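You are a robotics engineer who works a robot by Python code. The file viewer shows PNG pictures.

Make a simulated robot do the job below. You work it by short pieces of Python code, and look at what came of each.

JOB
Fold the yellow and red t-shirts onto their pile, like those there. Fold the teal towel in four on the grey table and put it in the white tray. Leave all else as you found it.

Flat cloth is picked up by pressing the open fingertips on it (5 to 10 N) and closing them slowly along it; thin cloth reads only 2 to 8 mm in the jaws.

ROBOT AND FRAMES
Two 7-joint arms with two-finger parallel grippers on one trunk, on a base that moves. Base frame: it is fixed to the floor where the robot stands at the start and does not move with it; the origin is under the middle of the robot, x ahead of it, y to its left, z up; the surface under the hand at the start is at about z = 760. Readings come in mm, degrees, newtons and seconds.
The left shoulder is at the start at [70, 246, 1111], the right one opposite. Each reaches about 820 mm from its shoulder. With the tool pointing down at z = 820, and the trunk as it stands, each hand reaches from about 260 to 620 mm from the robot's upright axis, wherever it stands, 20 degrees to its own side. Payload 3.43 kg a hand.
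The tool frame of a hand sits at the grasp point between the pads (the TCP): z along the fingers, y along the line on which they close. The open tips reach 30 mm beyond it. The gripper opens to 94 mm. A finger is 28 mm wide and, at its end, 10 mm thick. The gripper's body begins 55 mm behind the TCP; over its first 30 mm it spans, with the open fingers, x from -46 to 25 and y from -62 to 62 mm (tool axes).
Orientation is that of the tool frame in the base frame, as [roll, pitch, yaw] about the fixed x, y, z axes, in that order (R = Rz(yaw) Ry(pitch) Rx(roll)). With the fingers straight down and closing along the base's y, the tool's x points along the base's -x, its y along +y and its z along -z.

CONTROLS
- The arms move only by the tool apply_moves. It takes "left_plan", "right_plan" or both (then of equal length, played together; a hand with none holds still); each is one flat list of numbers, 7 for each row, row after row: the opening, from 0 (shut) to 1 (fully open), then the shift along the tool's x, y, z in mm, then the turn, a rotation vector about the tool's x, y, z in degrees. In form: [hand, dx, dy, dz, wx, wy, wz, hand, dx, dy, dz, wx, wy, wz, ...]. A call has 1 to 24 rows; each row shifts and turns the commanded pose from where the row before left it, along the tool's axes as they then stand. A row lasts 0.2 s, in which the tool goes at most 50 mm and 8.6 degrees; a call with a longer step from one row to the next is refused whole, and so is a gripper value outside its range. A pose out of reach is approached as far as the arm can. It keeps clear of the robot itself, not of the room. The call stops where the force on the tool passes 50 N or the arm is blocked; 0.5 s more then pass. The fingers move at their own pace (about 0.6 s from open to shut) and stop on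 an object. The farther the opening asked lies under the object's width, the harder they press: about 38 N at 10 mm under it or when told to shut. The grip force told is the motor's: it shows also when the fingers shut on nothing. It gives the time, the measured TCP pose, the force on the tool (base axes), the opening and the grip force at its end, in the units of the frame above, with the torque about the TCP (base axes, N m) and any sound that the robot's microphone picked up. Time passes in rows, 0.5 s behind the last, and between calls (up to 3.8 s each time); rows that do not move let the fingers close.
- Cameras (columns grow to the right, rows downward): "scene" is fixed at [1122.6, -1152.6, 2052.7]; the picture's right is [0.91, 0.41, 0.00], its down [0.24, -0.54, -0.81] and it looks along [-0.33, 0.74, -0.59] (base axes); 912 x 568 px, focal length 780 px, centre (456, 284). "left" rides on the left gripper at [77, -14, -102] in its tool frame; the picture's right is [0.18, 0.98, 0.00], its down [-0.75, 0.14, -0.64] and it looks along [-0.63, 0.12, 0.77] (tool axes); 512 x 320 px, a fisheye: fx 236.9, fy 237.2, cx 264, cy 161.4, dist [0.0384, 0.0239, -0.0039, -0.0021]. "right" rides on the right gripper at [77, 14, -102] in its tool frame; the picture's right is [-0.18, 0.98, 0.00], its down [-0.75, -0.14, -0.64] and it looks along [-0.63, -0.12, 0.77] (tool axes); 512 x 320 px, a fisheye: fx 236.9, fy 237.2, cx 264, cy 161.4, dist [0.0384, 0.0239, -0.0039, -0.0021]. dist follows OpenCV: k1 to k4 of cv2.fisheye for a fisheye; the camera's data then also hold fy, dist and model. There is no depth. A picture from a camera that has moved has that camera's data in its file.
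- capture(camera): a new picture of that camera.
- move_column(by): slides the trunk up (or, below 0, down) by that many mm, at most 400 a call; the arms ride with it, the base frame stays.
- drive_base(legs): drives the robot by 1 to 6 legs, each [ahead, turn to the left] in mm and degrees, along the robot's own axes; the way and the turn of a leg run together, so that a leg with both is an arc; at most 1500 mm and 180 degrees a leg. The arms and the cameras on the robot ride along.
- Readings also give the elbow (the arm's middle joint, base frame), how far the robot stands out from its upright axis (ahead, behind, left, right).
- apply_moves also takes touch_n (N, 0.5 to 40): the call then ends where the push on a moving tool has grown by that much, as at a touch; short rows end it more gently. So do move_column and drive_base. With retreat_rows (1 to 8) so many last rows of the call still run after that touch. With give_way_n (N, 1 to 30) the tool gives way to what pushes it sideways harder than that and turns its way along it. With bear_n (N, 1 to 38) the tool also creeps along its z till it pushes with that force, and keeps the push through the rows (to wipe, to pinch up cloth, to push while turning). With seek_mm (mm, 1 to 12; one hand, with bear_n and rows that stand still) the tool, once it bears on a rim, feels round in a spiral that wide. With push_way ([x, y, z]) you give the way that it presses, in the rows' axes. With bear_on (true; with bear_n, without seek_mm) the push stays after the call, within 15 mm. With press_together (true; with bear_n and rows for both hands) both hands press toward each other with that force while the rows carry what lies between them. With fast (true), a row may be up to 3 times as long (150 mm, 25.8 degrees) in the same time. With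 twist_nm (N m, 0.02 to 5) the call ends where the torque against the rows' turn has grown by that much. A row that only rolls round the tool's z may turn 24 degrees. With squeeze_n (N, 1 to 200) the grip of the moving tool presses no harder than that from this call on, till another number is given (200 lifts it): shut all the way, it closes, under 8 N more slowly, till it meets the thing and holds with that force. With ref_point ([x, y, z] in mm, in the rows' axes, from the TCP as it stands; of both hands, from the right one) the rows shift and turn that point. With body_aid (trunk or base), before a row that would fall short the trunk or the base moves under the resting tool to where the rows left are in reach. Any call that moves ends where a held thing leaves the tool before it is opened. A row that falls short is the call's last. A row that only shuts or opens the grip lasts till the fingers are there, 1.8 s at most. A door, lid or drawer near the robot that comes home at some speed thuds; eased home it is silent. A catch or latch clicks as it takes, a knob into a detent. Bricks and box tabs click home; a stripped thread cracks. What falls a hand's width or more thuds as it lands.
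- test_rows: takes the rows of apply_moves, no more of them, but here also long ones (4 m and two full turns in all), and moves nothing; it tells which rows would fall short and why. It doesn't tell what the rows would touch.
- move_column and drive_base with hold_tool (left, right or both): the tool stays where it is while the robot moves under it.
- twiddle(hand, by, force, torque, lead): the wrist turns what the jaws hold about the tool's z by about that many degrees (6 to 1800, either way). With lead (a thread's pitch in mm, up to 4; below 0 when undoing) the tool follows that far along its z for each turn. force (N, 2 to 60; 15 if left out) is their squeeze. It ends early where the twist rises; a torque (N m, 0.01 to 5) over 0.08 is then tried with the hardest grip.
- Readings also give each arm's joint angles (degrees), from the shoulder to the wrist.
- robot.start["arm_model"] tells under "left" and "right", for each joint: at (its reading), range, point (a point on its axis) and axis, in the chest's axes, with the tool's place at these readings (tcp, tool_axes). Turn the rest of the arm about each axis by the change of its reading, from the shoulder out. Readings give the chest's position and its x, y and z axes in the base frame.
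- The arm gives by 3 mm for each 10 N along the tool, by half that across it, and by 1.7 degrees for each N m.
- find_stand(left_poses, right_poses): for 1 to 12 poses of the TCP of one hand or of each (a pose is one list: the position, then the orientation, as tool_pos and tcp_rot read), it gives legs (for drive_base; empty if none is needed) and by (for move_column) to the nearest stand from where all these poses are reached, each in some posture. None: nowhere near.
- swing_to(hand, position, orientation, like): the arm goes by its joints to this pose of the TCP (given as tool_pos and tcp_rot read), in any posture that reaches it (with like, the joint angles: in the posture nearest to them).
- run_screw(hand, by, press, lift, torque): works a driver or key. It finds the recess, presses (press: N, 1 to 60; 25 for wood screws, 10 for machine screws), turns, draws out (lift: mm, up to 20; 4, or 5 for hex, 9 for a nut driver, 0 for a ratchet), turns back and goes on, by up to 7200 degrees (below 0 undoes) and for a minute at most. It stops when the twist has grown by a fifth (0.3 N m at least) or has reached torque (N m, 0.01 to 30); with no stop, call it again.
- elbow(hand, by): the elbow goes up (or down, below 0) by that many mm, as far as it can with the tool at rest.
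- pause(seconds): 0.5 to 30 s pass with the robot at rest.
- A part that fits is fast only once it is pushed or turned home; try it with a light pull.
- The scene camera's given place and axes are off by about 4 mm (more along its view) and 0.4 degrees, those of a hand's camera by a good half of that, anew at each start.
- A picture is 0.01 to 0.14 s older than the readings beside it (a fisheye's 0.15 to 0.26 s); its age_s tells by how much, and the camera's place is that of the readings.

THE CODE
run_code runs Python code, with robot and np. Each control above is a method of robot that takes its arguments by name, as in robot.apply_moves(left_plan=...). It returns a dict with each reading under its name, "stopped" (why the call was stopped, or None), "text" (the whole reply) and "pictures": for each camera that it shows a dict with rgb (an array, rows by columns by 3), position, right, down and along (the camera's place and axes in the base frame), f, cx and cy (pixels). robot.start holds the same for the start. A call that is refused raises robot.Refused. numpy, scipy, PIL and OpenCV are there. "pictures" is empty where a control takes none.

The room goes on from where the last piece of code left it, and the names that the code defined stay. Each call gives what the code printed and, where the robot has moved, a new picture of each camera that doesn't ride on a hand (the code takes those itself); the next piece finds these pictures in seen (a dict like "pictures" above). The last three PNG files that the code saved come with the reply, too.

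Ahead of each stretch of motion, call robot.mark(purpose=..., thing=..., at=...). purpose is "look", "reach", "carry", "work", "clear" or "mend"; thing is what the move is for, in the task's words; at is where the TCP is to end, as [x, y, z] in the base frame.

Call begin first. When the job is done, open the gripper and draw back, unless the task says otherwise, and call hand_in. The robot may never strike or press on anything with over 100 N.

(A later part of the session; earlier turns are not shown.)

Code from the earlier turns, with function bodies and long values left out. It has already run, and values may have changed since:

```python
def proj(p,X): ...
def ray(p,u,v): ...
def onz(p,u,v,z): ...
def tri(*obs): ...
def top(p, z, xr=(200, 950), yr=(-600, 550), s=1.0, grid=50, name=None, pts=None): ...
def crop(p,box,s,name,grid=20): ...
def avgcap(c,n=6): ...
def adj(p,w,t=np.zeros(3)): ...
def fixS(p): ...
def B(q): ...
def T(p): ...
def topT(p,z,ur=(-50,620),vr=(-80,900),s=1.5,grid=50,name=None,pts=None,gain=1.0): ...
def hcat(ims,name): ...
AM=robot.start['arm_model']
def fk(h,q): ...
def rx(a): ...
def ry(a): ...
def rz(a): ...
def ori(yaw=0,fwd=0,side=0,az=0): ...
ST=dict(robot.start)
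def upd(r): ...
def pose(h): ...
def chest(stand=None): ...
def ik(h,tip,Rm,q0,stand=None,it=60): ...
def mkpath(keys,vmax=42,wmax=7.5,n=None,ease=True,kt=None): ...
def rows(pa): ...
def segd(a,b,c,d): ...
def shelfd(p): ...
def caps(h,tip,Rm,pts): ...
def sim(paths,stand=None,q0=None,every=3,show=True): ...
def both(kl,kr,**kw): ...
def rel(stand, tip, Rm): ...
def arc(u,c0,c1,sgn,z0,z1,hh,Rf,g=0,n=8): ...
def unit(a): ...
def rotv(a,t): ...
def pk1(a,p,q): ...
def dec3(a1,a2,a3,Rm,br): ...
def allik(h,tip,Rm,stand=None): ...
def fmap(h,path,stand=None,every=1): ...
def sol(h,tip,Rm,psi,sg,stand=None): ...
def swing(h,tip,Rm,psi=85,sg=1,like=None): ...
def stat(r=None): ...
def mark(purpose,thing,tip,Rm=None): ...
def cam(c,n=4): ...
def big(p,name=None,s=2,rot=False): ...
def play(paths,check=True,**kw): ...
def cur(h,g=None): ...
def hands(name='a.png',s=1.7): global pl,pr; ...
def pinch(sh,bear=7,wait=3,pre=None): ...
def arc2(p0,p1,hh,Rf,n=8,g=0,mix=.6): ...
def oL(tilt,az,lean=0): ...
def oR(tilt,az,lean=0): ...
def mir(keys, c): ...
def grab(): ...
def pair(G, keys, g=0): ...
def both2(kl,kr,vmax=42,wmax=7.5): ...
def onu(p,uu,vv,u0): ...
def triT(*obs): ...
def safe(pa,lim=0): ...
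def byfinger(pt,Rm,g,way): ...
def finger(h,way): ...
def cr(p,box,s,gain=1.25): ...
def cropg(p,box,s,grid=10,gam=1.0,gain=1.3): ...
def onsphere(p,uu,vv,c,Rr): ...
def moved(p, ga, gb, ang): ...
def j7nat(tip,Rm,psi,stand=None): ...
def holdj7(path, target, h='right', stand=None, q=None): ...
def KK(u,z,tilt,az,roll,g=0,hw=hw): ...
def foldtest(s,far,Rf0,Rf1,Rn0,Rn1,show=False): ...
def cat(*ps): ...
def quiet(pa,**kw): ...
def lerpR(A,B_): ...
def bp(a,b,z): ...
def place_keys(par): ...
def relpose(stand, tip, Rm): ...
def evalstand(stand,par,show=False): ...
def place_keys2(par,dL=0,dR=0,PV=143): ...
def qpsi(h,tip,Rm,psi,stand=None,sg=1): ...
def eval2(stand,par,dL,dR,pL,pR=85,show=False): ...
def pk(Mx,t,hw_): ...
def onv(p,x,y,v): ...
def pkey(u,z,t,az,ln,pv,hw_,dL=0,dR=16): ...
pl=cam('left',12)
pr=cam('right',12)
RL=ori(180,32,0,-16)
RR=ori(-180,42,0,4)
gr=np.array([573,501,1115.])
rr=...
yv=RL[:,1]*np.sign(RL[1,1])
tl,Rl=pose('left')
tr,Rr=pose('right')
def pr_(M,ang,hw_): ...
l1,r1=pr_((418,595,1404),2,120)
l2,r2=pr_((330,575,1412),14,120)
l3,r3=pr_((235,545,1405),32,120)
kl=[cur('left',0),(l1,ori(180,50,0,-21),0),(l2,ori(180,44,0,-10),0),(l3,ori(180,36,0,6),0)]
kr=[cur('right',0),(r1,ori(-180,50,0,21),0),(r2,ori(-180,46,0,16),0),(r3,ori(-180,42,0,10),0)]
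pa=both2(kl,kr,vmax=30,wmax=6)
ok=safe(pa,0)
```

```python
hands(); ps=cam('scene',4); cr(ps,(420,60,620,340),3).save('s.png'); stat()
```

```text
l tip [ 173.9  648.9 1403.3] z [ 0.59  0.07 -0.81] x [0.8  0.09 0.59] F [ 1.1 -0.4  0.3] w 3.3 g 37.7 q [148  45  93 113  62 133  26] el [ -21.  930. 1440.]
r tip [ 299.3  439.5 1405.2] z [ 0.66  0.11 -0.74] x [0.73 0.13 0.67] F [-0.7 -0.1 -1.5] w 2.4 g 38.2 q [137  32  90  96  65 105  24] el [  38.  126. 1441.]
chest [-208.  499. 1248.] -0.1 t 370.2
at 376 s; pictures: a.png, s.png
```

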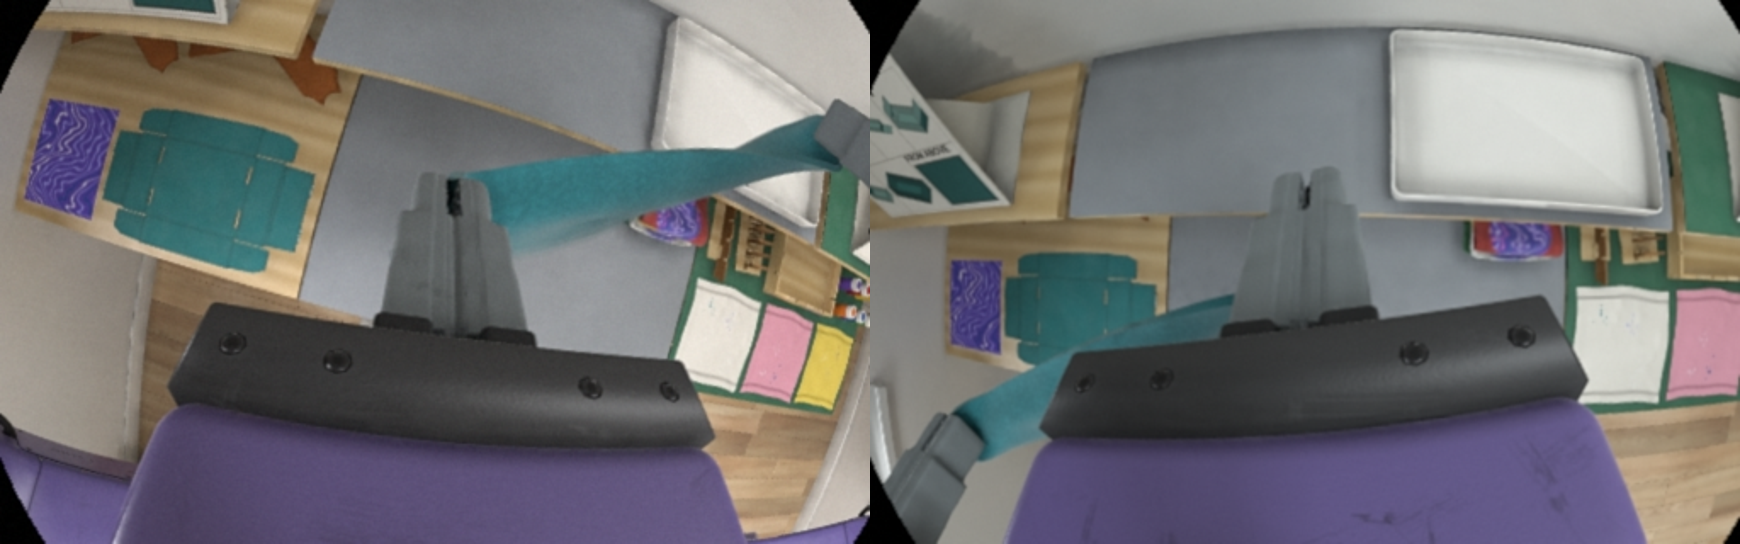

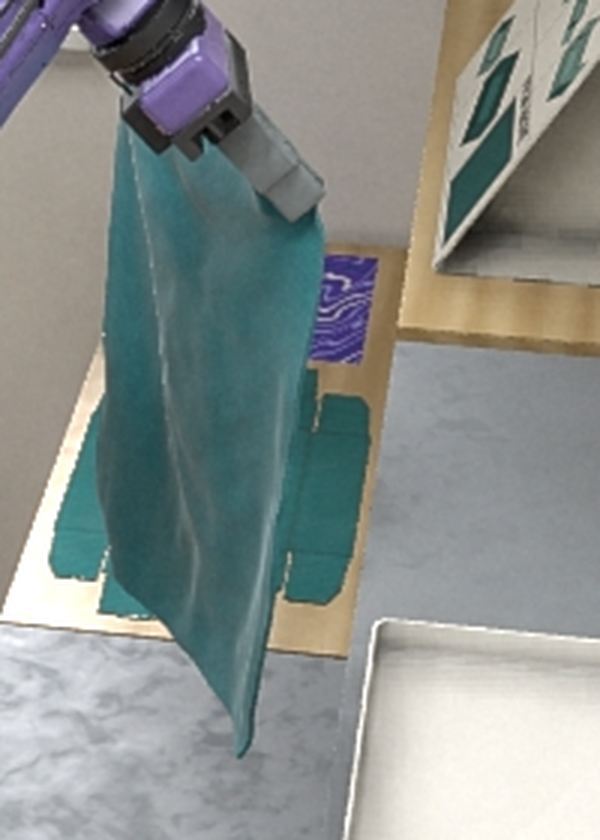

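```python
def rayT(p,x,y):
    a=T(np.array(onz(p,x,y,800),float)); b=T(np.array(onz(p,x,y,1000),float)); return a,b
def onv(p,x,y,v):
    a,b=rayT(p,x,y); t=(v-a[1])/(b[1]-a[1]); return a+t*(b-a)
print(onv(ps,501,312,432),onv(ps,458,253,650),onv(ps,527,130,432))
print(AM['left'].keys() if isinstance(AM['left'],dict) else type(AM['left']))
try: print([j['range'] for j in AM['left']['joints']])
except Exception as e: print(str(AM['left'])[:900])
```

```text
[275.44683014 432.         963.46965728] [142.50908743 650.         956.79207114] [ 307.26403945  432.         1403.71971992]
dict_keys(['at', 'range', 'point', 'axis', 'slides', 'tcp', 'tool_axes'])
{'at': [160.3, 0.55, -21.48, 47.31, 124.68, 150.97, 99.79], 'range': [[-66.0, 170.0], [-23.0, 147.0], [-147.0, 147.0], [2.0, 144.0], [-164.0, 164.0], [-164.0, 164.0], [-172.0, 172.0]], 'point': [[69.8, 177.0, 0.1], [69.8, 246.2, 0.1], [99.1, 247.1, 81.9], [193.4, 259.9, 263.3], [276.4, 282.2, 333.6], [474.7, 344.9, 425.7], [474.7, 344.9, 370.7]], 'axis': [[0.0, -1.0, 0.0], [-0.9415, 0.0, 0.337], [-0.337, -0.0096, -0.9415], [-0.3478, 0.9305, 0.115], [-0.8716, -0.2757, -0.4053], [-0.8533, 0.1488, 0.4998], [-0.0003, 0.0013, 1.0]], 'slides': [False, False, False, False, False, False, False], 'tcp': [474.7, 344.7, 235.7], 'tool_axes': [[-1.0, 0.001, -0.0003], [0.001, 1.0, -0.0013], [0.0003, -0.0013, -1.0]]}
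at 376 s; pictures: none, as the robot has not moved
```

```python
UF=288; UN=48
def tk(v,z,fR,sR,fL,sL,azL,azR=0):
    return (np.array([UN,v,z]),rz(0)@ry(0)@lean_(ori(180,0,0,azL),fL,sL),0),(np.array([UF,v,z]),lean_(ori(-180,0,0,azR),fR,sR),0)
def lean_(Rm,f,s): return rx(s)@ry(-f)@Rm
print(np.round(lean_(ori(180,0),20,10),2))
ST2=(-289,499,0,1109)
def plan_lay(azL):
    return [tk(330,1235,48,10,50,-25,azL*0.6),tk(372,1190,45,10,46,-22,azL*0.7),tk(520,1075,38,14,34,-12,azL*0.9),tk(690,925,26,24,20,-4,azL)],[tk(690,925,26,24,20,-4,azL),tk(570,905,25,16,18,-6,azL),tk(455,840,24,6,17,-6,azL),tk(405,778,24,0,16,-6,azL)]
for azL in (0,45,70):
    k1,k2=plan_lay(azL)
    q={'left':qpsi('left',k1[0][0][0],k1[0][0][1],80,ST2),'right':qpsi('right',k1[0][1][0],k1[0][1][1],80,ST2)}
    p1=both2([k[0] for k in k1],[k[1] for k in k1]); p2=both2([k[0] for k in k2],[k[1] for k in k2])
    print(azL); q=sim(cat(p1,p2),stand=ST2,q0=q,every=3)
```

```text
[[ 0.94 -0.    0.34]
 [-0.06 -0.98  0.16]
 [ 0.34 -0.17 -0.93]]
0
 0 l e0 q[117 -10 120 100   9 142  59] el[  25  671 1250] sh301 | r e0 q[134  48  83 102  63  90  34] el[ -63   55 1255] sh144 | arms 61
 3 l e0 q[107   2 119 118  13 145  58] el[  54  732 1210] sh259 | r e0 q[128  41  82 104  61  86  46] el[ -28   86 1252] sh86 | arms 63
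 6 l e0 q[ 94  23 120 138  20 146  52] el[  55  836 1142] sh241 | r e0 q[118  25  82  99  57  81  61] el[  26  159 1236] sh52 | arms 52
 9 l e56 q[ 72  51 127 143  27 134  43] el[ -24  956 1064] sh270 | r e0 q[106   9  82  86  56  73  68] el[  62  237 1184] sh49 | arms 54
12 l e90 q[ 52  77 134 143  39 111  39] el[-141 1023 1073] sh240 | r e0 q[95 -3 83 71 58 66 68] el[  67  299 1133] sh30 | arms 62
15 l e57 q[ 61  59 121 143  25 124  42] el[ -60  979 1039] sh248 | r e0 q[97  5 81 80 58 69 67] el[  70  256 1142] sh29 | arms 51
18 l e0 q[ 66  27 102 135  10 129  53] el[  31  852 1005] sh249 | r e0 q[99 22 74 94 56 71 61] el[  58  173 1147] sh45 | arms 47
21 l e0 q[ 58  10  93 115   2 121  59] el[ 28 767 957] sh274 | r e0 q[96 28 64 97 49 68 60] el[  49  140 1125] sh99 | arms 35
22 l e0 q[ 56   8  92 112   1 119  59] el[ 24 759 949] sh281 | r e0 q[95 28 63 96 48 68 60] el[  49  139 1119] sh107 | arms 34
{'err': 90, 'shelf': 29, 'arms': 34, 'table': 64}
45
 0 l e0 q[117 -10 120 100   9 142  86] el[  25  671 1250] sh301 | r e0 q[134  48  83 102  63  90  34] el[ -63   55 1255] sh144 | arms 55
 3 l e0 q[107   2 119 118  11 147  90] el[  54  729 1207] sh257 | r e0 q[128  41  82 104  61  86  46] el[ -28   86 1252] sh86 | arms 60
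 6 l e0 q[ 92  22 121 138  16 149  89] el[  57  832 1135] sh238 | r e0 q[118  25  82  99  57  81  61] el[  26  159 1236] sh52 | arms 60
 9 l e55 q[ 69  49 129 143  22 139  82] el[ -20  950 1052] sh286 | r e0 q[106   9  82  86  56  73  68] el[  62  237 1184] sh49 | arms 53
12 l e89 q[ 45  76 140 143  36 114  82] el[-139 1021 1061] sh240 | r e0 q[95 -3 83 71 58 66 68] el[  67  299 1133] sh30 | arms 61
15 l e56 q[ 56  57 125 143  21 128  83] el[ -61  974 1023] sh251 | r e0 q[97  5 81 80 58 69 67] el[  70  256 1142] sh29 | arms 51
18 l e0 q[ 63  26 105 135   5 133  94] el[ 26 848 991] sh279 | r e0 q[99 22 74 94 56 71 61] el[  58  173 1147] sh45 | arms 79
21 l e0 q[ 54  10  96 115  -3 124  99] el[ 19 765 943] sh297 | r e0 q[96 28 64 97 49 68 60] el[  49  140 1125] sh99 | arms 70
22 l e0 q[ 53   8  95 112  -4 122 100] el[ 14 758 935] sh300 | r e0 q[95 28 63 96 48 68 60] el[  49  139 1119] sh107 | arms 69
{'err': 89, 'shelf': 29, 'arms': 49, 'table': 64}
70
 0 l e0 q[117 -10 120 100   9 142 101] el[  25  671 1250] sh301 | r e0 q[134  48  83 102  63  90  34] el[ -63   55 1255] sh144 | arms 53
 3 l e0 q[107   2 119 118  10 148 107] el[  55  728 1206] sh256 | r e0 q[128  41  82 104  61  86  46] el[ -28   86 1252] sh86 | arms 53
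 6 l e0 q[ 91  22 122 138  14 151 109] el[  58  830 1132] sh236 | r e0 q[118  25  82  99  57  81  61] el[  26  159 1236] sh52 | arms 53
 9 l e55 q[ 67  48 130 143  19 142 104] el[ -19  947 1046] sh285 | r e0 q[106   9  82  86  56  73  68] el[  62  237 1184] sh49 | arms 52
12 l e88 q[ 42  74 143 143  34 115 106] el[-138 1019 1054] sh239 | r e0 q[95 -3 83 71 58 66 68] el[  67  299 1133] sh30 | arms 61
15 l e56 q[ 53  55 128 143  18 132 106] el[ -62  970 1012] sh251 | r e0 q[97  5 81 80 58 69 67] el[  70  256 1142] sh29 | arms 50
18 l e0 q[ 60  26 106 135   2 136 116] el[ 22 846 981] sh282 | r e0 q[99 22 74 94 56 71 61] el[  58  173 1147] sh45 | arms 73
21 l e0 q[ 52  10  97 115  -7 126 121] el[ 12 764 933] sh297 | r e0 q[96 28 64 97 49 68 60] el[  49  140 1125] sh99 | arms 70
22 l e0 q[ 50   8  97 112  -7 124 122] el[  6 756 925] sh300 | r e0 q[95 28 63 96 48 68 60] el[  49  139 1119] sh107 | arms 69
{'err': 88, 'shelf': 29, 'arms': 48, 'table': 64}
at 376 s; pictures: none, as the robot has not moved
```

```python
ST2=(-350,499,0,1109); ST2h=(-350,499,0,1248)
def plan_lay(azL,v0=320):
    return [tk(v0,1262,46,8,34,-28,azL*0.7),tk(v0+50,1192,43,10,30,-24,azL*0.8),tk(v0+195,1075,38,16,20,-16,azL*0.9),tk(v0+350,935,28,26,10,-12,azL)],[tk(v0+350,935,28,26,10,-12,azL),tk(v0+240,905,27,18,13,-10,azL),tk(v0+130,838,26,8,14,-8,azL),tk(v0+78,778,26,2,14,-8,azL)]
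k1,k2=plan_lay(55)
tl,Rl=pose('left'); tr,Rr=pose('right')
sh=np.array([-142,0,0.])
up_=np.array([0,0,139.])
lm,rm=pr_((150,430,1403),62,120)
ka=[(tl+sh,Rl,0),(lm,lerpR(Rl,k1[0][0][1])(0.55),0),(k1[0][0][0]+up_,k1[0][0][1],0)]
kb=[(tr+sh,Rr,0),(rm,lerpR(Rr,k1[0][1][1])(0.55),0),(k1[0][1][0]+up_,k1[0][1][1],0)]
p0=both2(ka,kb,vmax=36,wmax=7)
print([round(float(np.linalg.norm(a[0]-b[0]))) for a,b in zip(p0['left'],p0['right'])])
q={h:np.array(ST[h+'_joint angles']) for h in ('left','right')}
q=sim(p0,stand=ST2h,q0=q,every=3)
p1=both2([k[0] for k in k1],[k[1] for k in k1]); p2=both2([k[0] for k in k2],[k[1] for k in k2])
q=sim(cat(p1,p2),stand=ST2,q0=q,every=3)
```

```text
[244, 243, 241, 241, 241, 240, 238, 238, 239, 240, 240]
 0 l e0 q[148  45  93 113  62 133  26] el[-163  930 1440] sh435 | r e0 q[137  32  90  96  65 105  24] el[-103  127 1441] sh357 | arms 100
 3 l e0 q[139  34 102 106  64 127  50] el[-116  881 1446] sh429 | r e0 q[133  33  88  89  63 100  21] el[ -91  120 1425] sh326 | arms 86
 6 l e0 q[130  17 109  96  61 118  80] el[ -69  804 1440] sh424 | r e0 q[130  35  88  83  62  96  20] el[ -85  110 1410] sh308 | arms 59
 9 l e0 q[126   1 112  85  54 110 101] el[ -52  723 1427] sh421 | r e0 q[128  38  87  81  61  93  20] el[ -87   97 1400] sh302 | arms 38
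10 l e0 q[125  -1 112  83  53 109 104] el[ -51  711 1425] sh421 | r e0 q[128  39  88  81  61  93  20] el[ -88   94 1398] sh302 | arms 32
{'err': 0, 'shelf': 302, 'arms': 32, 'table': 433}
 0 l e0 q[125  -1 112  83  53 109 104] el[ -51  711 1286] sh336 | r e0 q[128  39  88  81  61  93  20] el[ -88   94 1259] sh169 | arms 32
 3 l e0 q[116  10 111 102  53 110 111] el[ -24  770 1245] sh304 | r e0 q[121  36  88  89  59  88  33] el[ -64  105 1236] sh98 | arms 37
 6 l e0 q[105  31 110 121  57 111 108] el[ -29  870 1187] sh289 | r e0 q[111  24  87  87  56  81  49] el[ -22  162 1209] sh53 | arms 36
 9 l e0 q[ 93  54 107 133  59 105 101] el[ -88  963 1128] sh270 | r e0 q[100   9  88  75  54  73  58] el[   6  236 1158] sh57 | arms 50
12 l e0 q[ 84  69 103 136  60  99  92] el[-152 1006 1103] sh262 | r e0 q[91 -4 89 60 56 65 57] el[   7  300 1112] sh33 | arms 63
15 l e0 q[ 84  58 101 135  53 100 101] el[-104  976 1097] sh266 | r e0 q[91  5 87 68 56 68 56] el[  11  259 1115] sh33 | arms 63
18 l e0 q[ 82  30  92 123  38 101 118] el[ -18  867 1075] sh280 | r e0 q[92 20 81 81 54 70 51] el[   2  181 1113] sh53 | arms 64
21 l e0 q[ 75  11  85 106  30  96 124] el[  -1  772 1032] sh289 | r e0 q[88 27 73 83 48 67 49] el[  -9  148 1091] sh108 | arms 58
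22 l e0 q[ 74   9  84 103  29  95 125] el[  -2  762 1024] sh292 | r e0 q[87 27 72 82 47 66 49] el[ -10  146 1086] sh115 | arms 54
{'err': 0, 'shelf': 33, 'arms': 32, 'table': 63}
at 376 s; pictures: none, as the robot has not moved
```

```python
mark('carry','teal towel: to the grey table',k1[0][1][0],k1[0][1][1])
r=upd(robot.drive_base(legs=[[-142,0]])); stat(r)
ka[0]=cur('left',0); kb[0]=cur('right',0)
p0=both2(ka,kb,vmax=34,wmax=7)
print([round(float(np.linalg.norm(a[0]-b[0]))) for a,b in zip(p0['left'],p0['right'])])
ok=safe(p0,20)
if ok:
    r=play(p0)
    if r is not None:
        r=upd(robot.move_column(by=-139)); stat(r)
```

```text
l tip [  34.   650.5 1402.9] z [ 0.59  0.07 -0.81] x [0.8  0.09 0.59] F [ 0.7 -0.9 -0.6] w 3.3 g 37.7 q [148  45  93 113  62 133  26] el [-163.  932. 1440.]
r tip [ 159.3  441.  1404.5] z [ 0.66  0.11 -0.75] x [0.73 0.13 0.67] F [-1.1 -0.3 -0.7] w 2.4 g 37.9 q [137  32  90  96  65 105  24] el [-102.  128. 1441.]
chest [-348.  501. 1248.] -0.1 t 377.9
[244, 243, 241, 241, 241, 240, 238, 239, 239, 240, 240]
{'err': 0, 'shelf': 302, 'arms': 32, 'table': 433}
l tip [  46.4  320.3 1401.6] z [ 0.56 -0.39 -0.73] x [0.65 0.76 0.1 ] F [ 1.1  0.8 -1.2] w 3.3 g 38.0 q [126  -1 112  84  54 108 105] el [ -53.  712. 1428.]
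r tip [ 286.9  319.9 1401.4] z [ 0.72  0.09 -0.69] x [ 0.69 -0.1   0.71] F [-1.   0.2 -0.9] w 2.4 g 38.7 q [129  39  87  82  62  93  20] el [ -89.   95. 1400.]
chest [-349.  501. 1248.] -0.1 t 381.2
l tip [  46.4  319.9 1262.6] z [ 0.56 -0.39 -0.73] x [0.65 0.76 0.1 ] F [ 1.4  0.4 -0.3] w 3.3 g 38.5 q [126  -2 112  84  53 109 104] el [ -51.  711. 1287.]
r tip [ 286.3  319.9 1263.3] z [ 0.72  0.1  -0.69] x [ 0.69 -0.1   0.71] F [-0.8 -0.8 -1.3] w 2.4 g 37.8 q [128  39  88  82  61  93  20] el [ -90.   94. 1259.]
chest [-350.  501. 1109.] -0.1 t 383.8
at 384 s; pictures: scene
```

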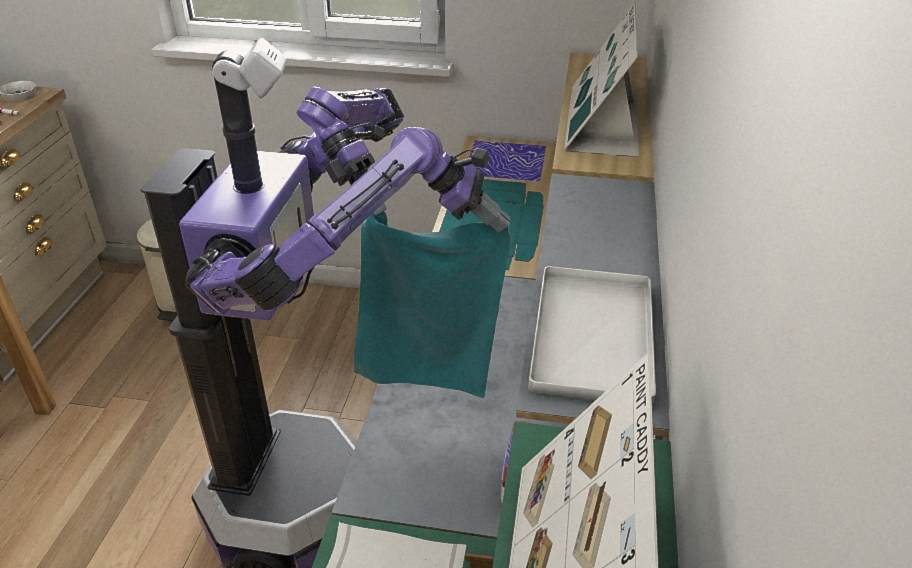

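```python
hands(); ps=cam('scene',4); cr(ps,(360,130,580,440),3).save('s.png')
```

```text
at 386 s; pictures: a.png, s.png
```

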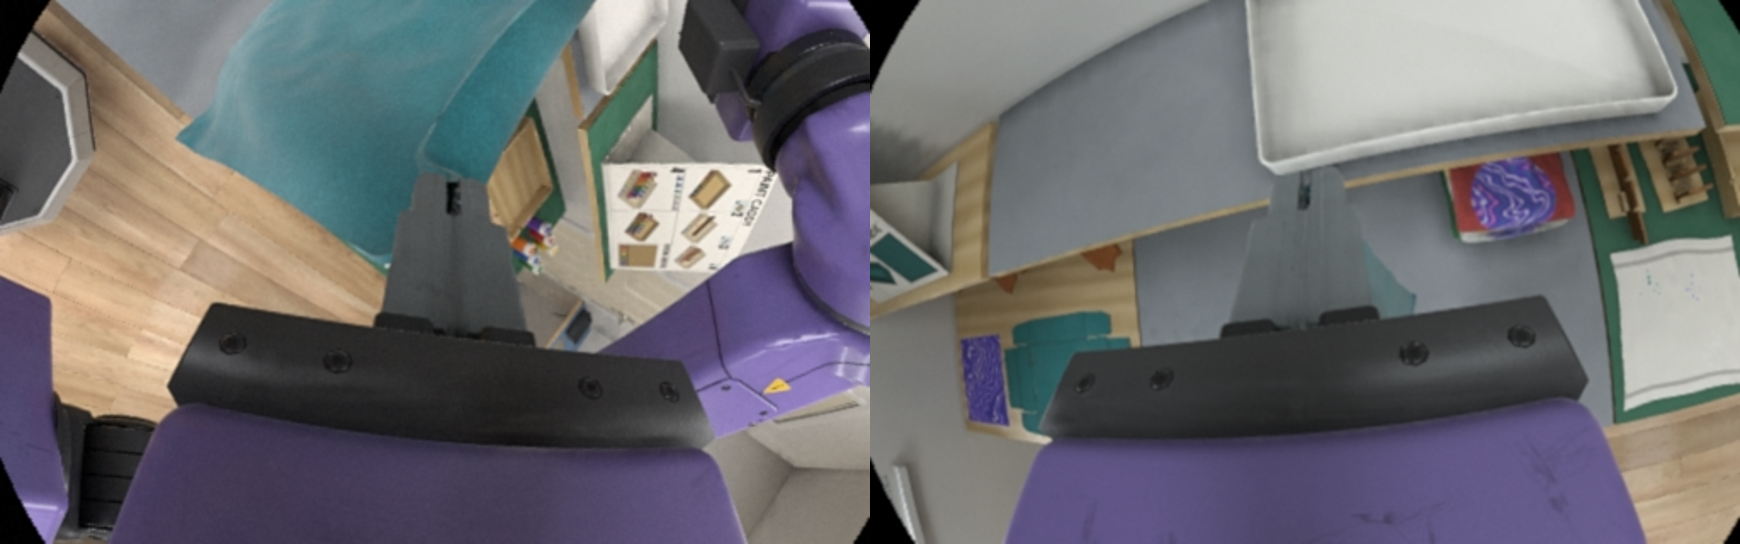

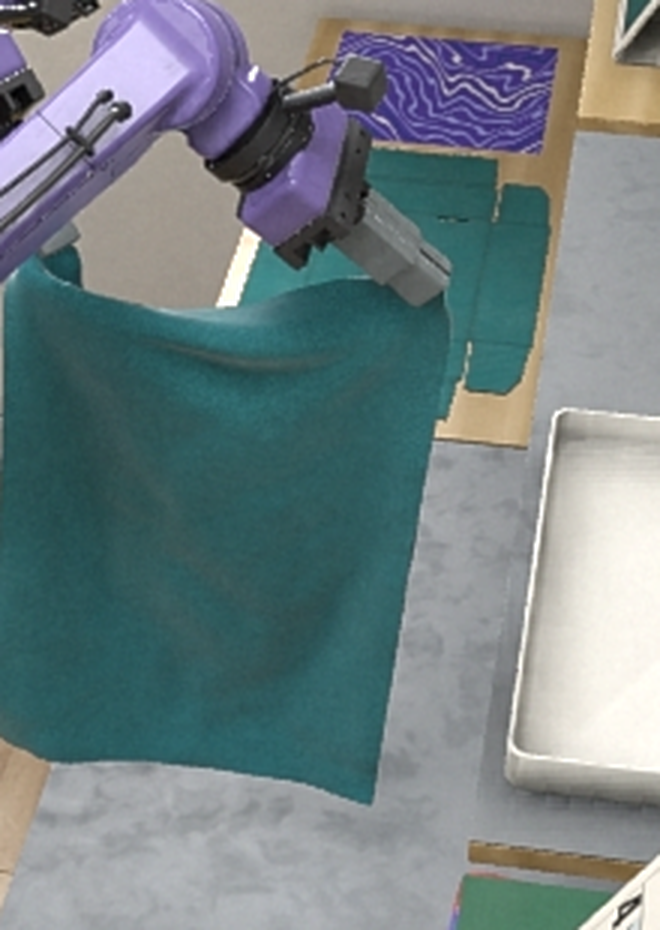

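```python
ps=cam('scene',6)
cropg(ps,(340,190,530,410),5,10,gain=1.4).save('s.png')
for nm_,xy in (('bot near',(356,373)),('bot far',(484,397)),('top near',(363,219)),('top far',(510,228)),('mid near',(358,300)),('mid far',(498,310)),('sag',(430,233))):
    print(nm_,np.round(onv(ps,*xy,322)))
print(triT((ps,356,373),(pl,104,81)),triT((ps,484,397),(pr,321,175)))
```

```text
bot near [-34. 322. 831.]
bot far [257. 322. 806.]
top near [  11.  322. 1245.]
top far [ 295.  322. 1256.]
mid near [ -14.  322. 1043.]
mid far [ 279.  322. 1057.]
sag [ 142.  322. 1227.]
(array([-25.6, 295.9, 857.3]), array([0.7, 0.7])) (array([259.4, 303.4, 825. ]), array([0.1, 0.1]))
at 386 s; pictures: s.png
```

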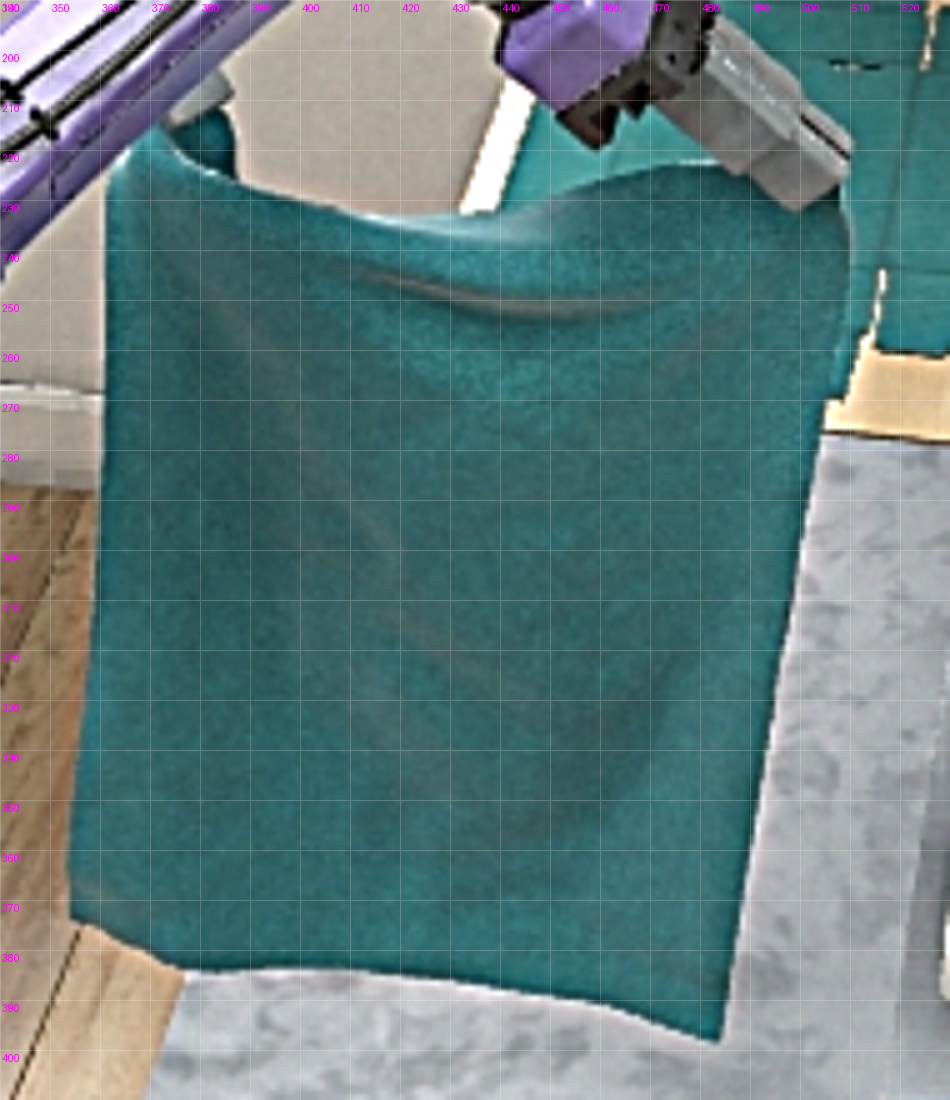

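```python
pl=cam('left',8); pr=cam('right',8); ps=cam('scene',16)
hcat([cropg(pl,(200,10,360,170),5,10,gain=1.7),cropg(ps,(350,190,410,250),13,5,gain=1.8)],'b.png')
print(np.round(pose('left')[1],2))
tl,Rl=pose('left')
for nm_,d in (('tip',[0,0,0]),('+x',[14,0,0]),('-x',[-14,0,0]),('+y',[0,12,0]),('-y',[0,-12,0]),('back',[0,0,-30])):
    print(nm_,np.round(proj(ps,B(tl+Rl@np.array(d,float))),1))
```

```text
[[ 0.65  0.51  0.56]
 [ 0.76 -0.53 -0.39]
 [ 0.1   0.68 -0.73]]
tip [380.  213.3]
+x [385.9 210.2]
-x [374.  216.4]
+y [382.1 211.7]
-y [377.9 214.9]
back [372.2 199.4]
at 386 s; pictures: b.png
```

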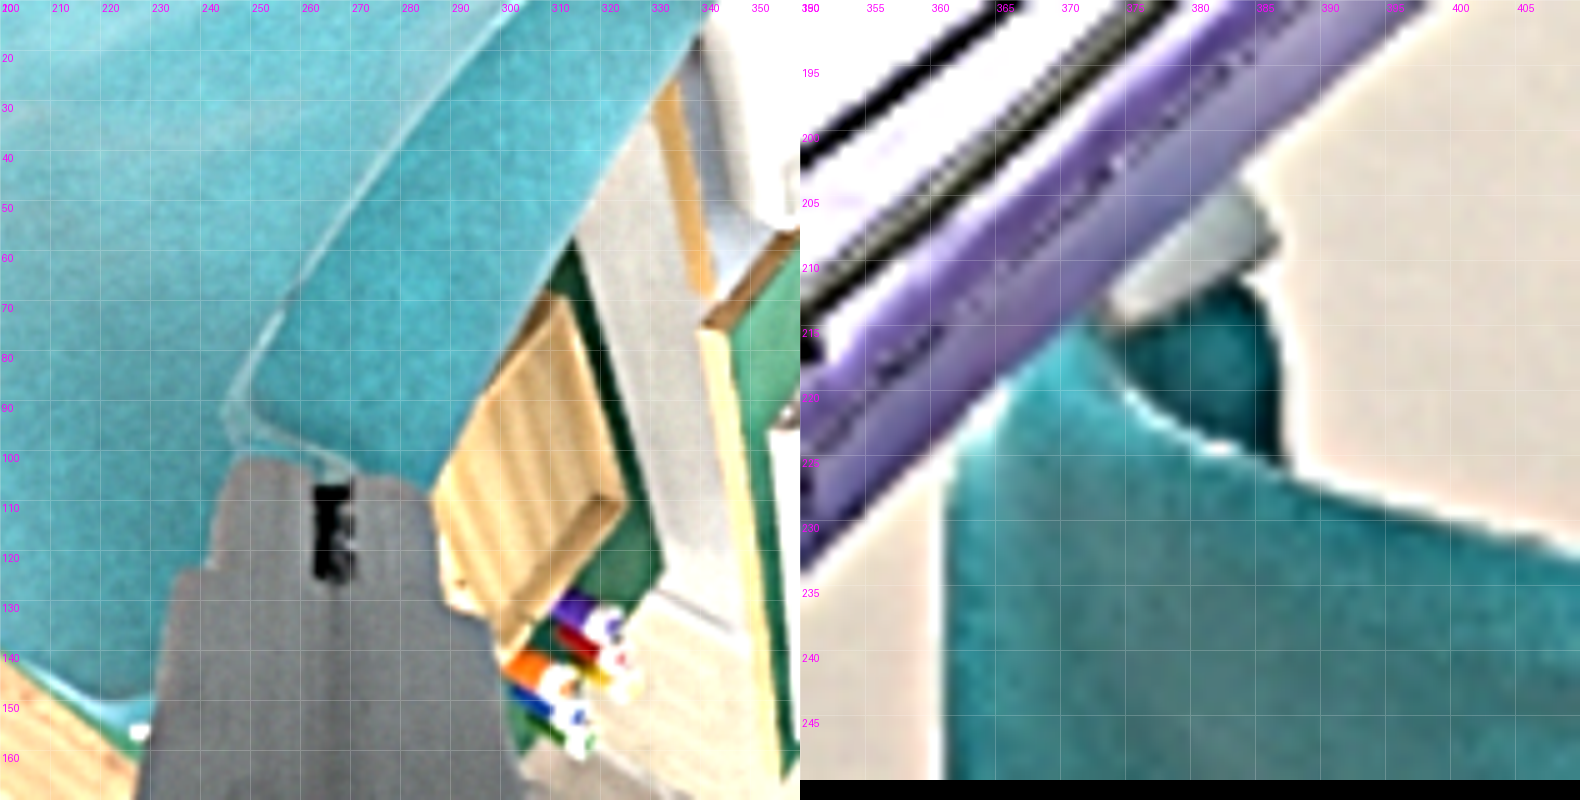

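```python
UF=308; UN=54
def tk2(v,z,fR,sR,fL,sL,azL,dv,dz):
    a,b=tk(v,z,fR,sR,fL,sL,azL); return (a[0]+[0,dv,dz],a[1],0),b
k1=[tk2(330,1252,46,9,33,-27,42,0,-26),tk2(375,1196,43,10,30,-24,46,-2,-31),tk2(520,1078,38,16,20,-16,52,-8,-31),tk2(675,940,30,26,10,-12,55,-16,-27)]
pa=both2([cur('left',0)]+[k[0] for k in k1],[cur('right',0)]+[k[1] for k in k1],vmax=30,wmax=6)
print([round(float(np.linalg.norm(a[0]-b[0]))) for a,b in zip(pa['left'],pa['right'])])
ok=safe(pa,8); print(len(pa['left']),ok)
if ok:
    mark('work','teal towel: lay it on the grey table',k1[-1][1][0],k1[-1][1][1])
    r=play(pa)
    hands(); ps=cam('scene',4)
    topT(ps,763,(-40,380),(280,800),2.0,gain=1.3).save('b.png')
```

```text
[240, 246, 255, 256, 256, 256, 256, 256, 256, 256, 256, 256, 256, 256, 256, 256, 256, 256, 256]
{'err': 0, 'shelf': 18, 'arms': 32, 'table': 204}
19 True
l tip [ 53.5 658.4 912.1] z [ 0.17 -0.21 -0.96] x [ 0.57  0.82 -0.08] F [ 0.9 -0.1 -0.1] w 3.3 g 38.0 q [ 84  67  99 135  58  95  95] el [-139. 1001. 1099.]
r tip [307.9 674.7 938.5] z [ 0.5   0.38 -0.78] x [ 0.86 -0.22  0.45] F [-1.7 -0.5  0.1] w 2.4 g 37.8 q [91 -7 88 53 57 63 56] el [   4.  317. 1113.]
chest [-349.  501. 1109.] -0.1 t 389.9
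at 390 s; pictures: scene, a.png, b.png
```

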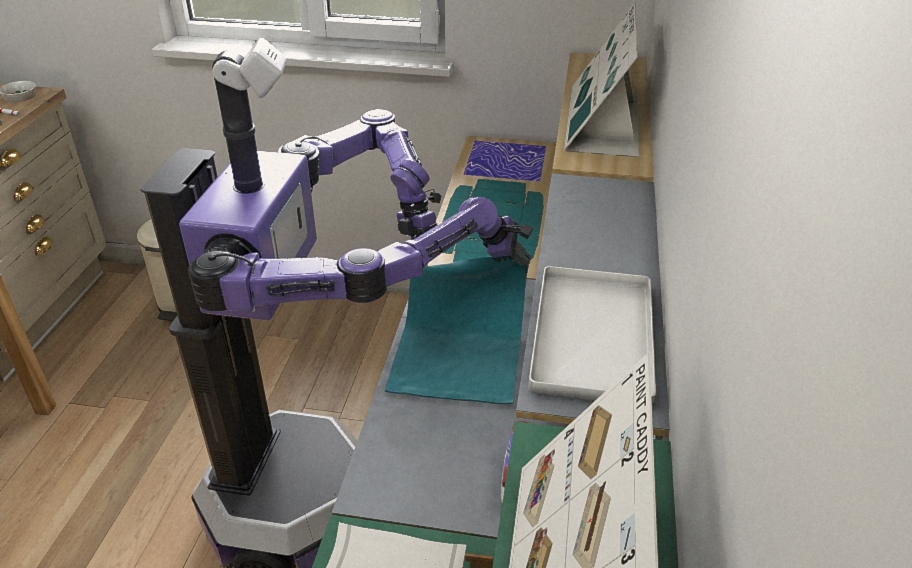

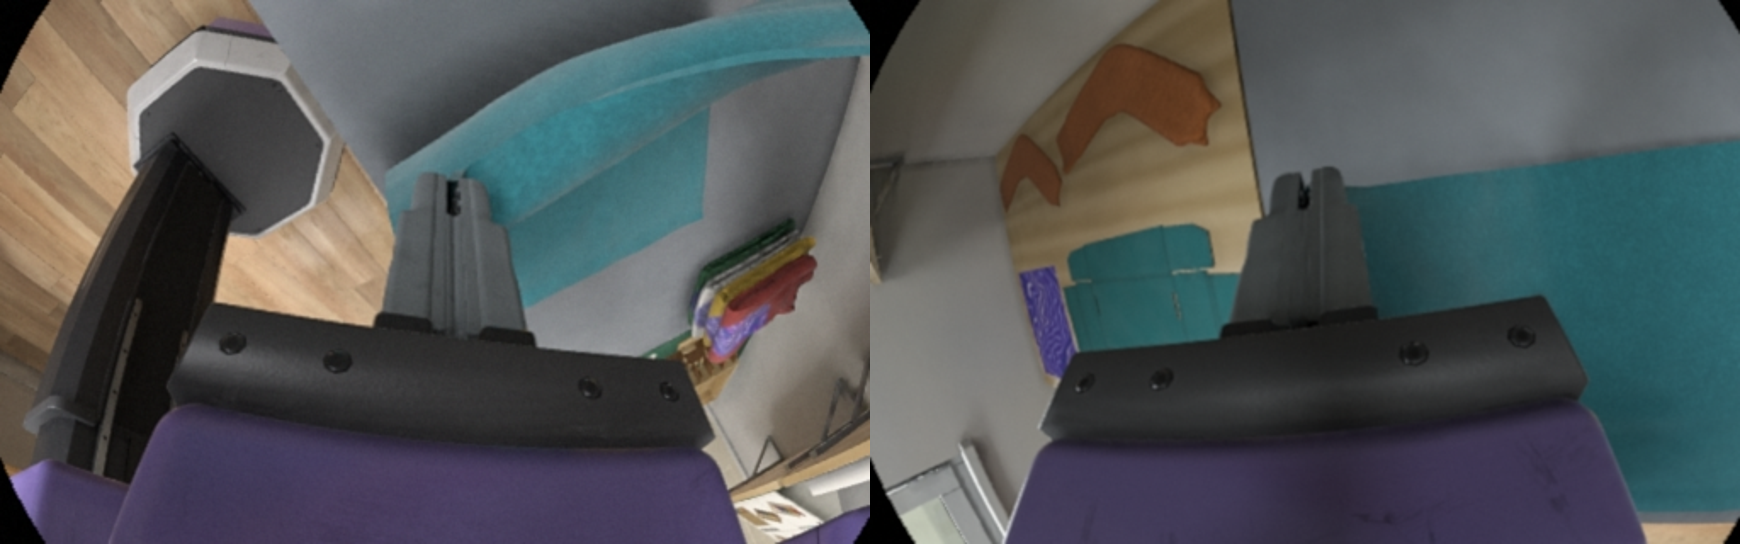

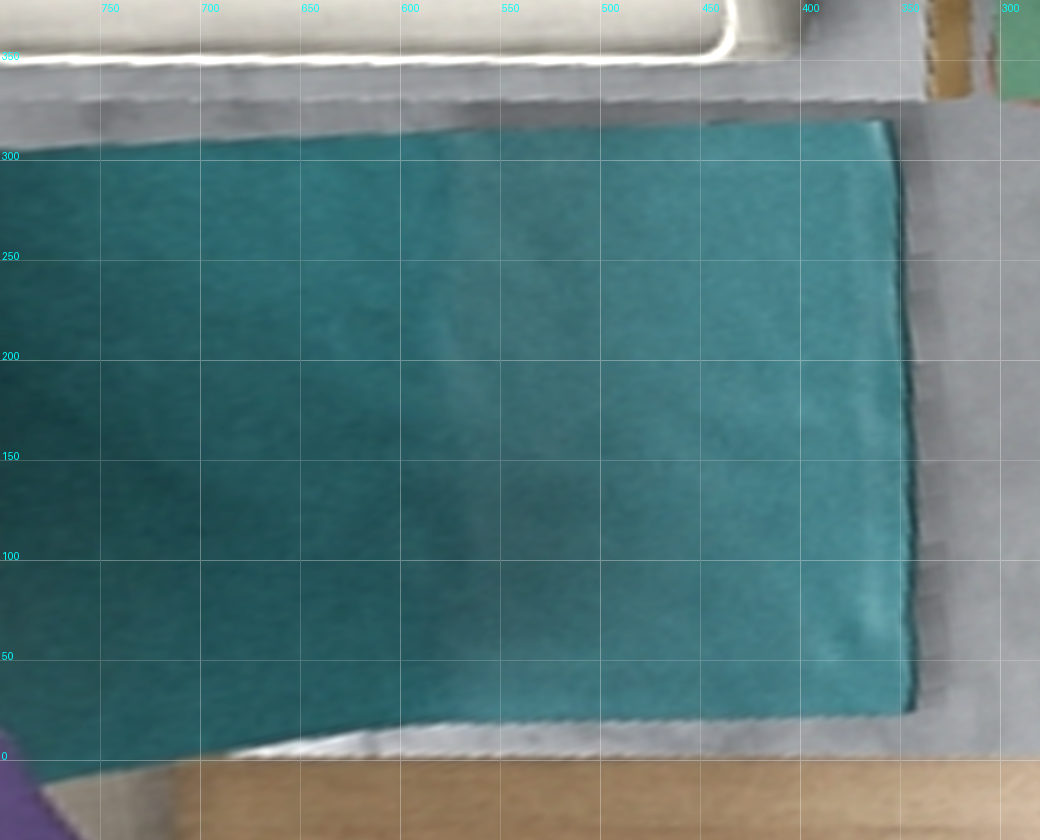

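```python
ps=cam('scene',20); pl=cam('left',10)
a_=cropg(ps,(378,372,528,415),10,10,gain=1.7); a_.save('s.png')
cropg(pl,(295,40,435,190),6,10,gain=1.5).save('b.png')
```

```text
at 390 s; pictures: s.png, b.png
```

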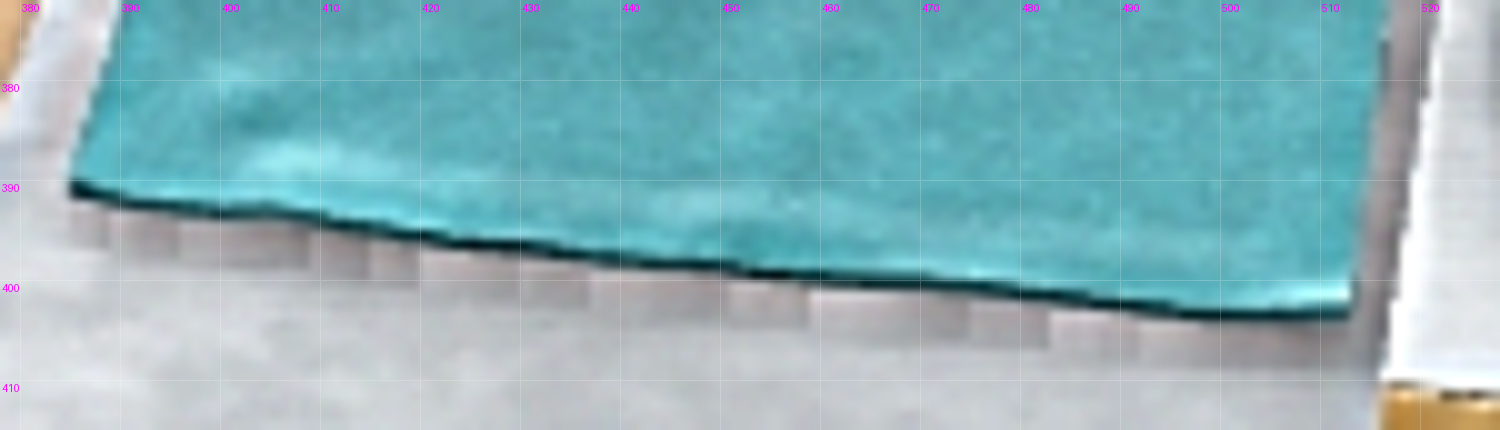

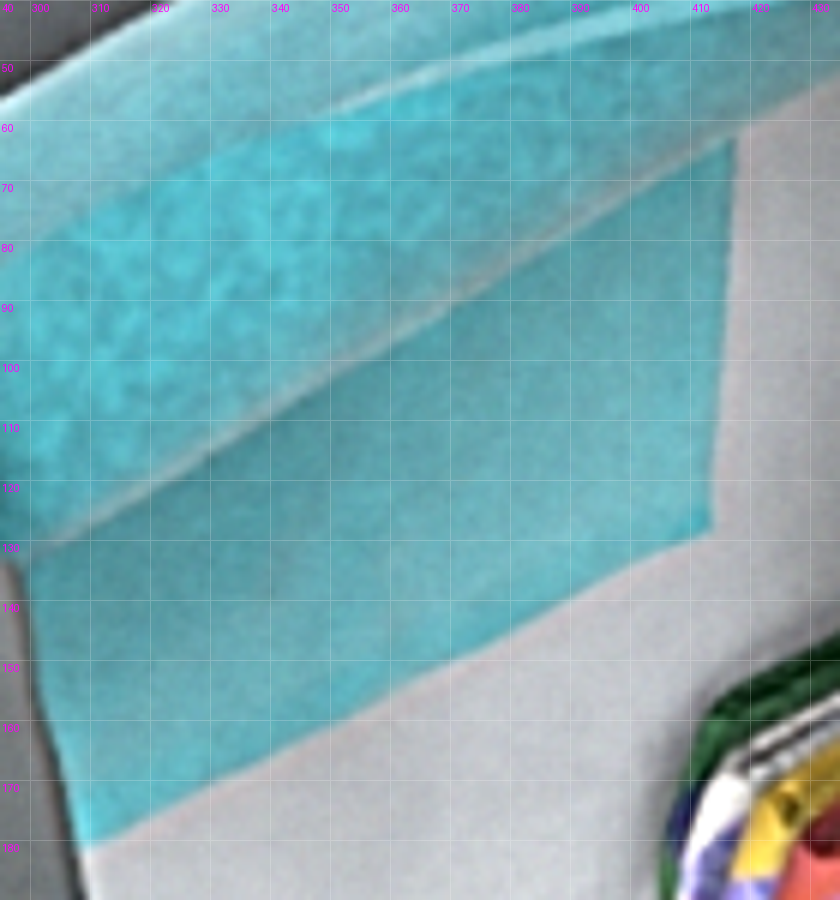

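```python
def tk3(pR,pL,fR,sR,fL,sL,azL):
    return (np.array(pL,float),lean_(ori(180,0,0,azL),fL,sL),0),(np.array(pR,float),lean_(ori(-180,0),fR,sR),0)
k2=[tk3((308,590,948),(49,590,918),30,19,11,-12,56),tk3((308,495,912),(46,510,887),29,10,13,-12,58),tk3((309,420,848),(44,443,832),28,2,14,-12,60),tk3((309,371,783),(43,384,781),27,-6,14,-12,60)]
pa=both2([cur('left',0)]+[k[0] for k in k2],[cur('right',0)]+[k[1] for k in k2],vmax=28,wmax=6)
print([round(float(np.linalg.norm(a[0]-b[0]))) for a,b in zip(pa['left'],pa['right'])])
ok=safe(pa,8); print(len(pa['left']),ok)
if ok:
    mark('work','teal towel: first fold',k2[-1][1][0],k2[-1][1][1])
    r=play(pa)
    hands(); ps=cam('scene',4)
    hcat([topT(ps,768,(-40,380),(280,640),2.0,gain=1.3),topT(pl,768,(-40,380),(280,640),2.0,gain=1.3)],'b.png')
```

```text
[256, 257, 258, 260, 261, 262, 263, 264, 264, 266, 266, 267, 266, 266, 266]
{'err': 0, 'shelf': 16, 'arms': 67, 'table': 67}
15 True
l tip [ 42.6 384.5 779.6] z [ 0.24 -0.19 -0.95] x [ 0.49  0.87 -0.06] F [2.  0.5 0.1] w 3.3 g 38.3 q [ 72   9  85 103  28  92 132] el [  -3.  761. 1018.]
r tip [309.1 371.2 782.6] z [ 0.45 -0.09 -0.89] x [0.89 0.05 0.45] F [-1.3  0.  -0.4] w 2.4 g 37.9 q [90 24 68 78 47 69 45] el [  -5.  160. 1097.]
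chest [-349.  501. 1109.] -0.1 t 393.6
at 394 s; pictures: scene, a.png, b.png
```

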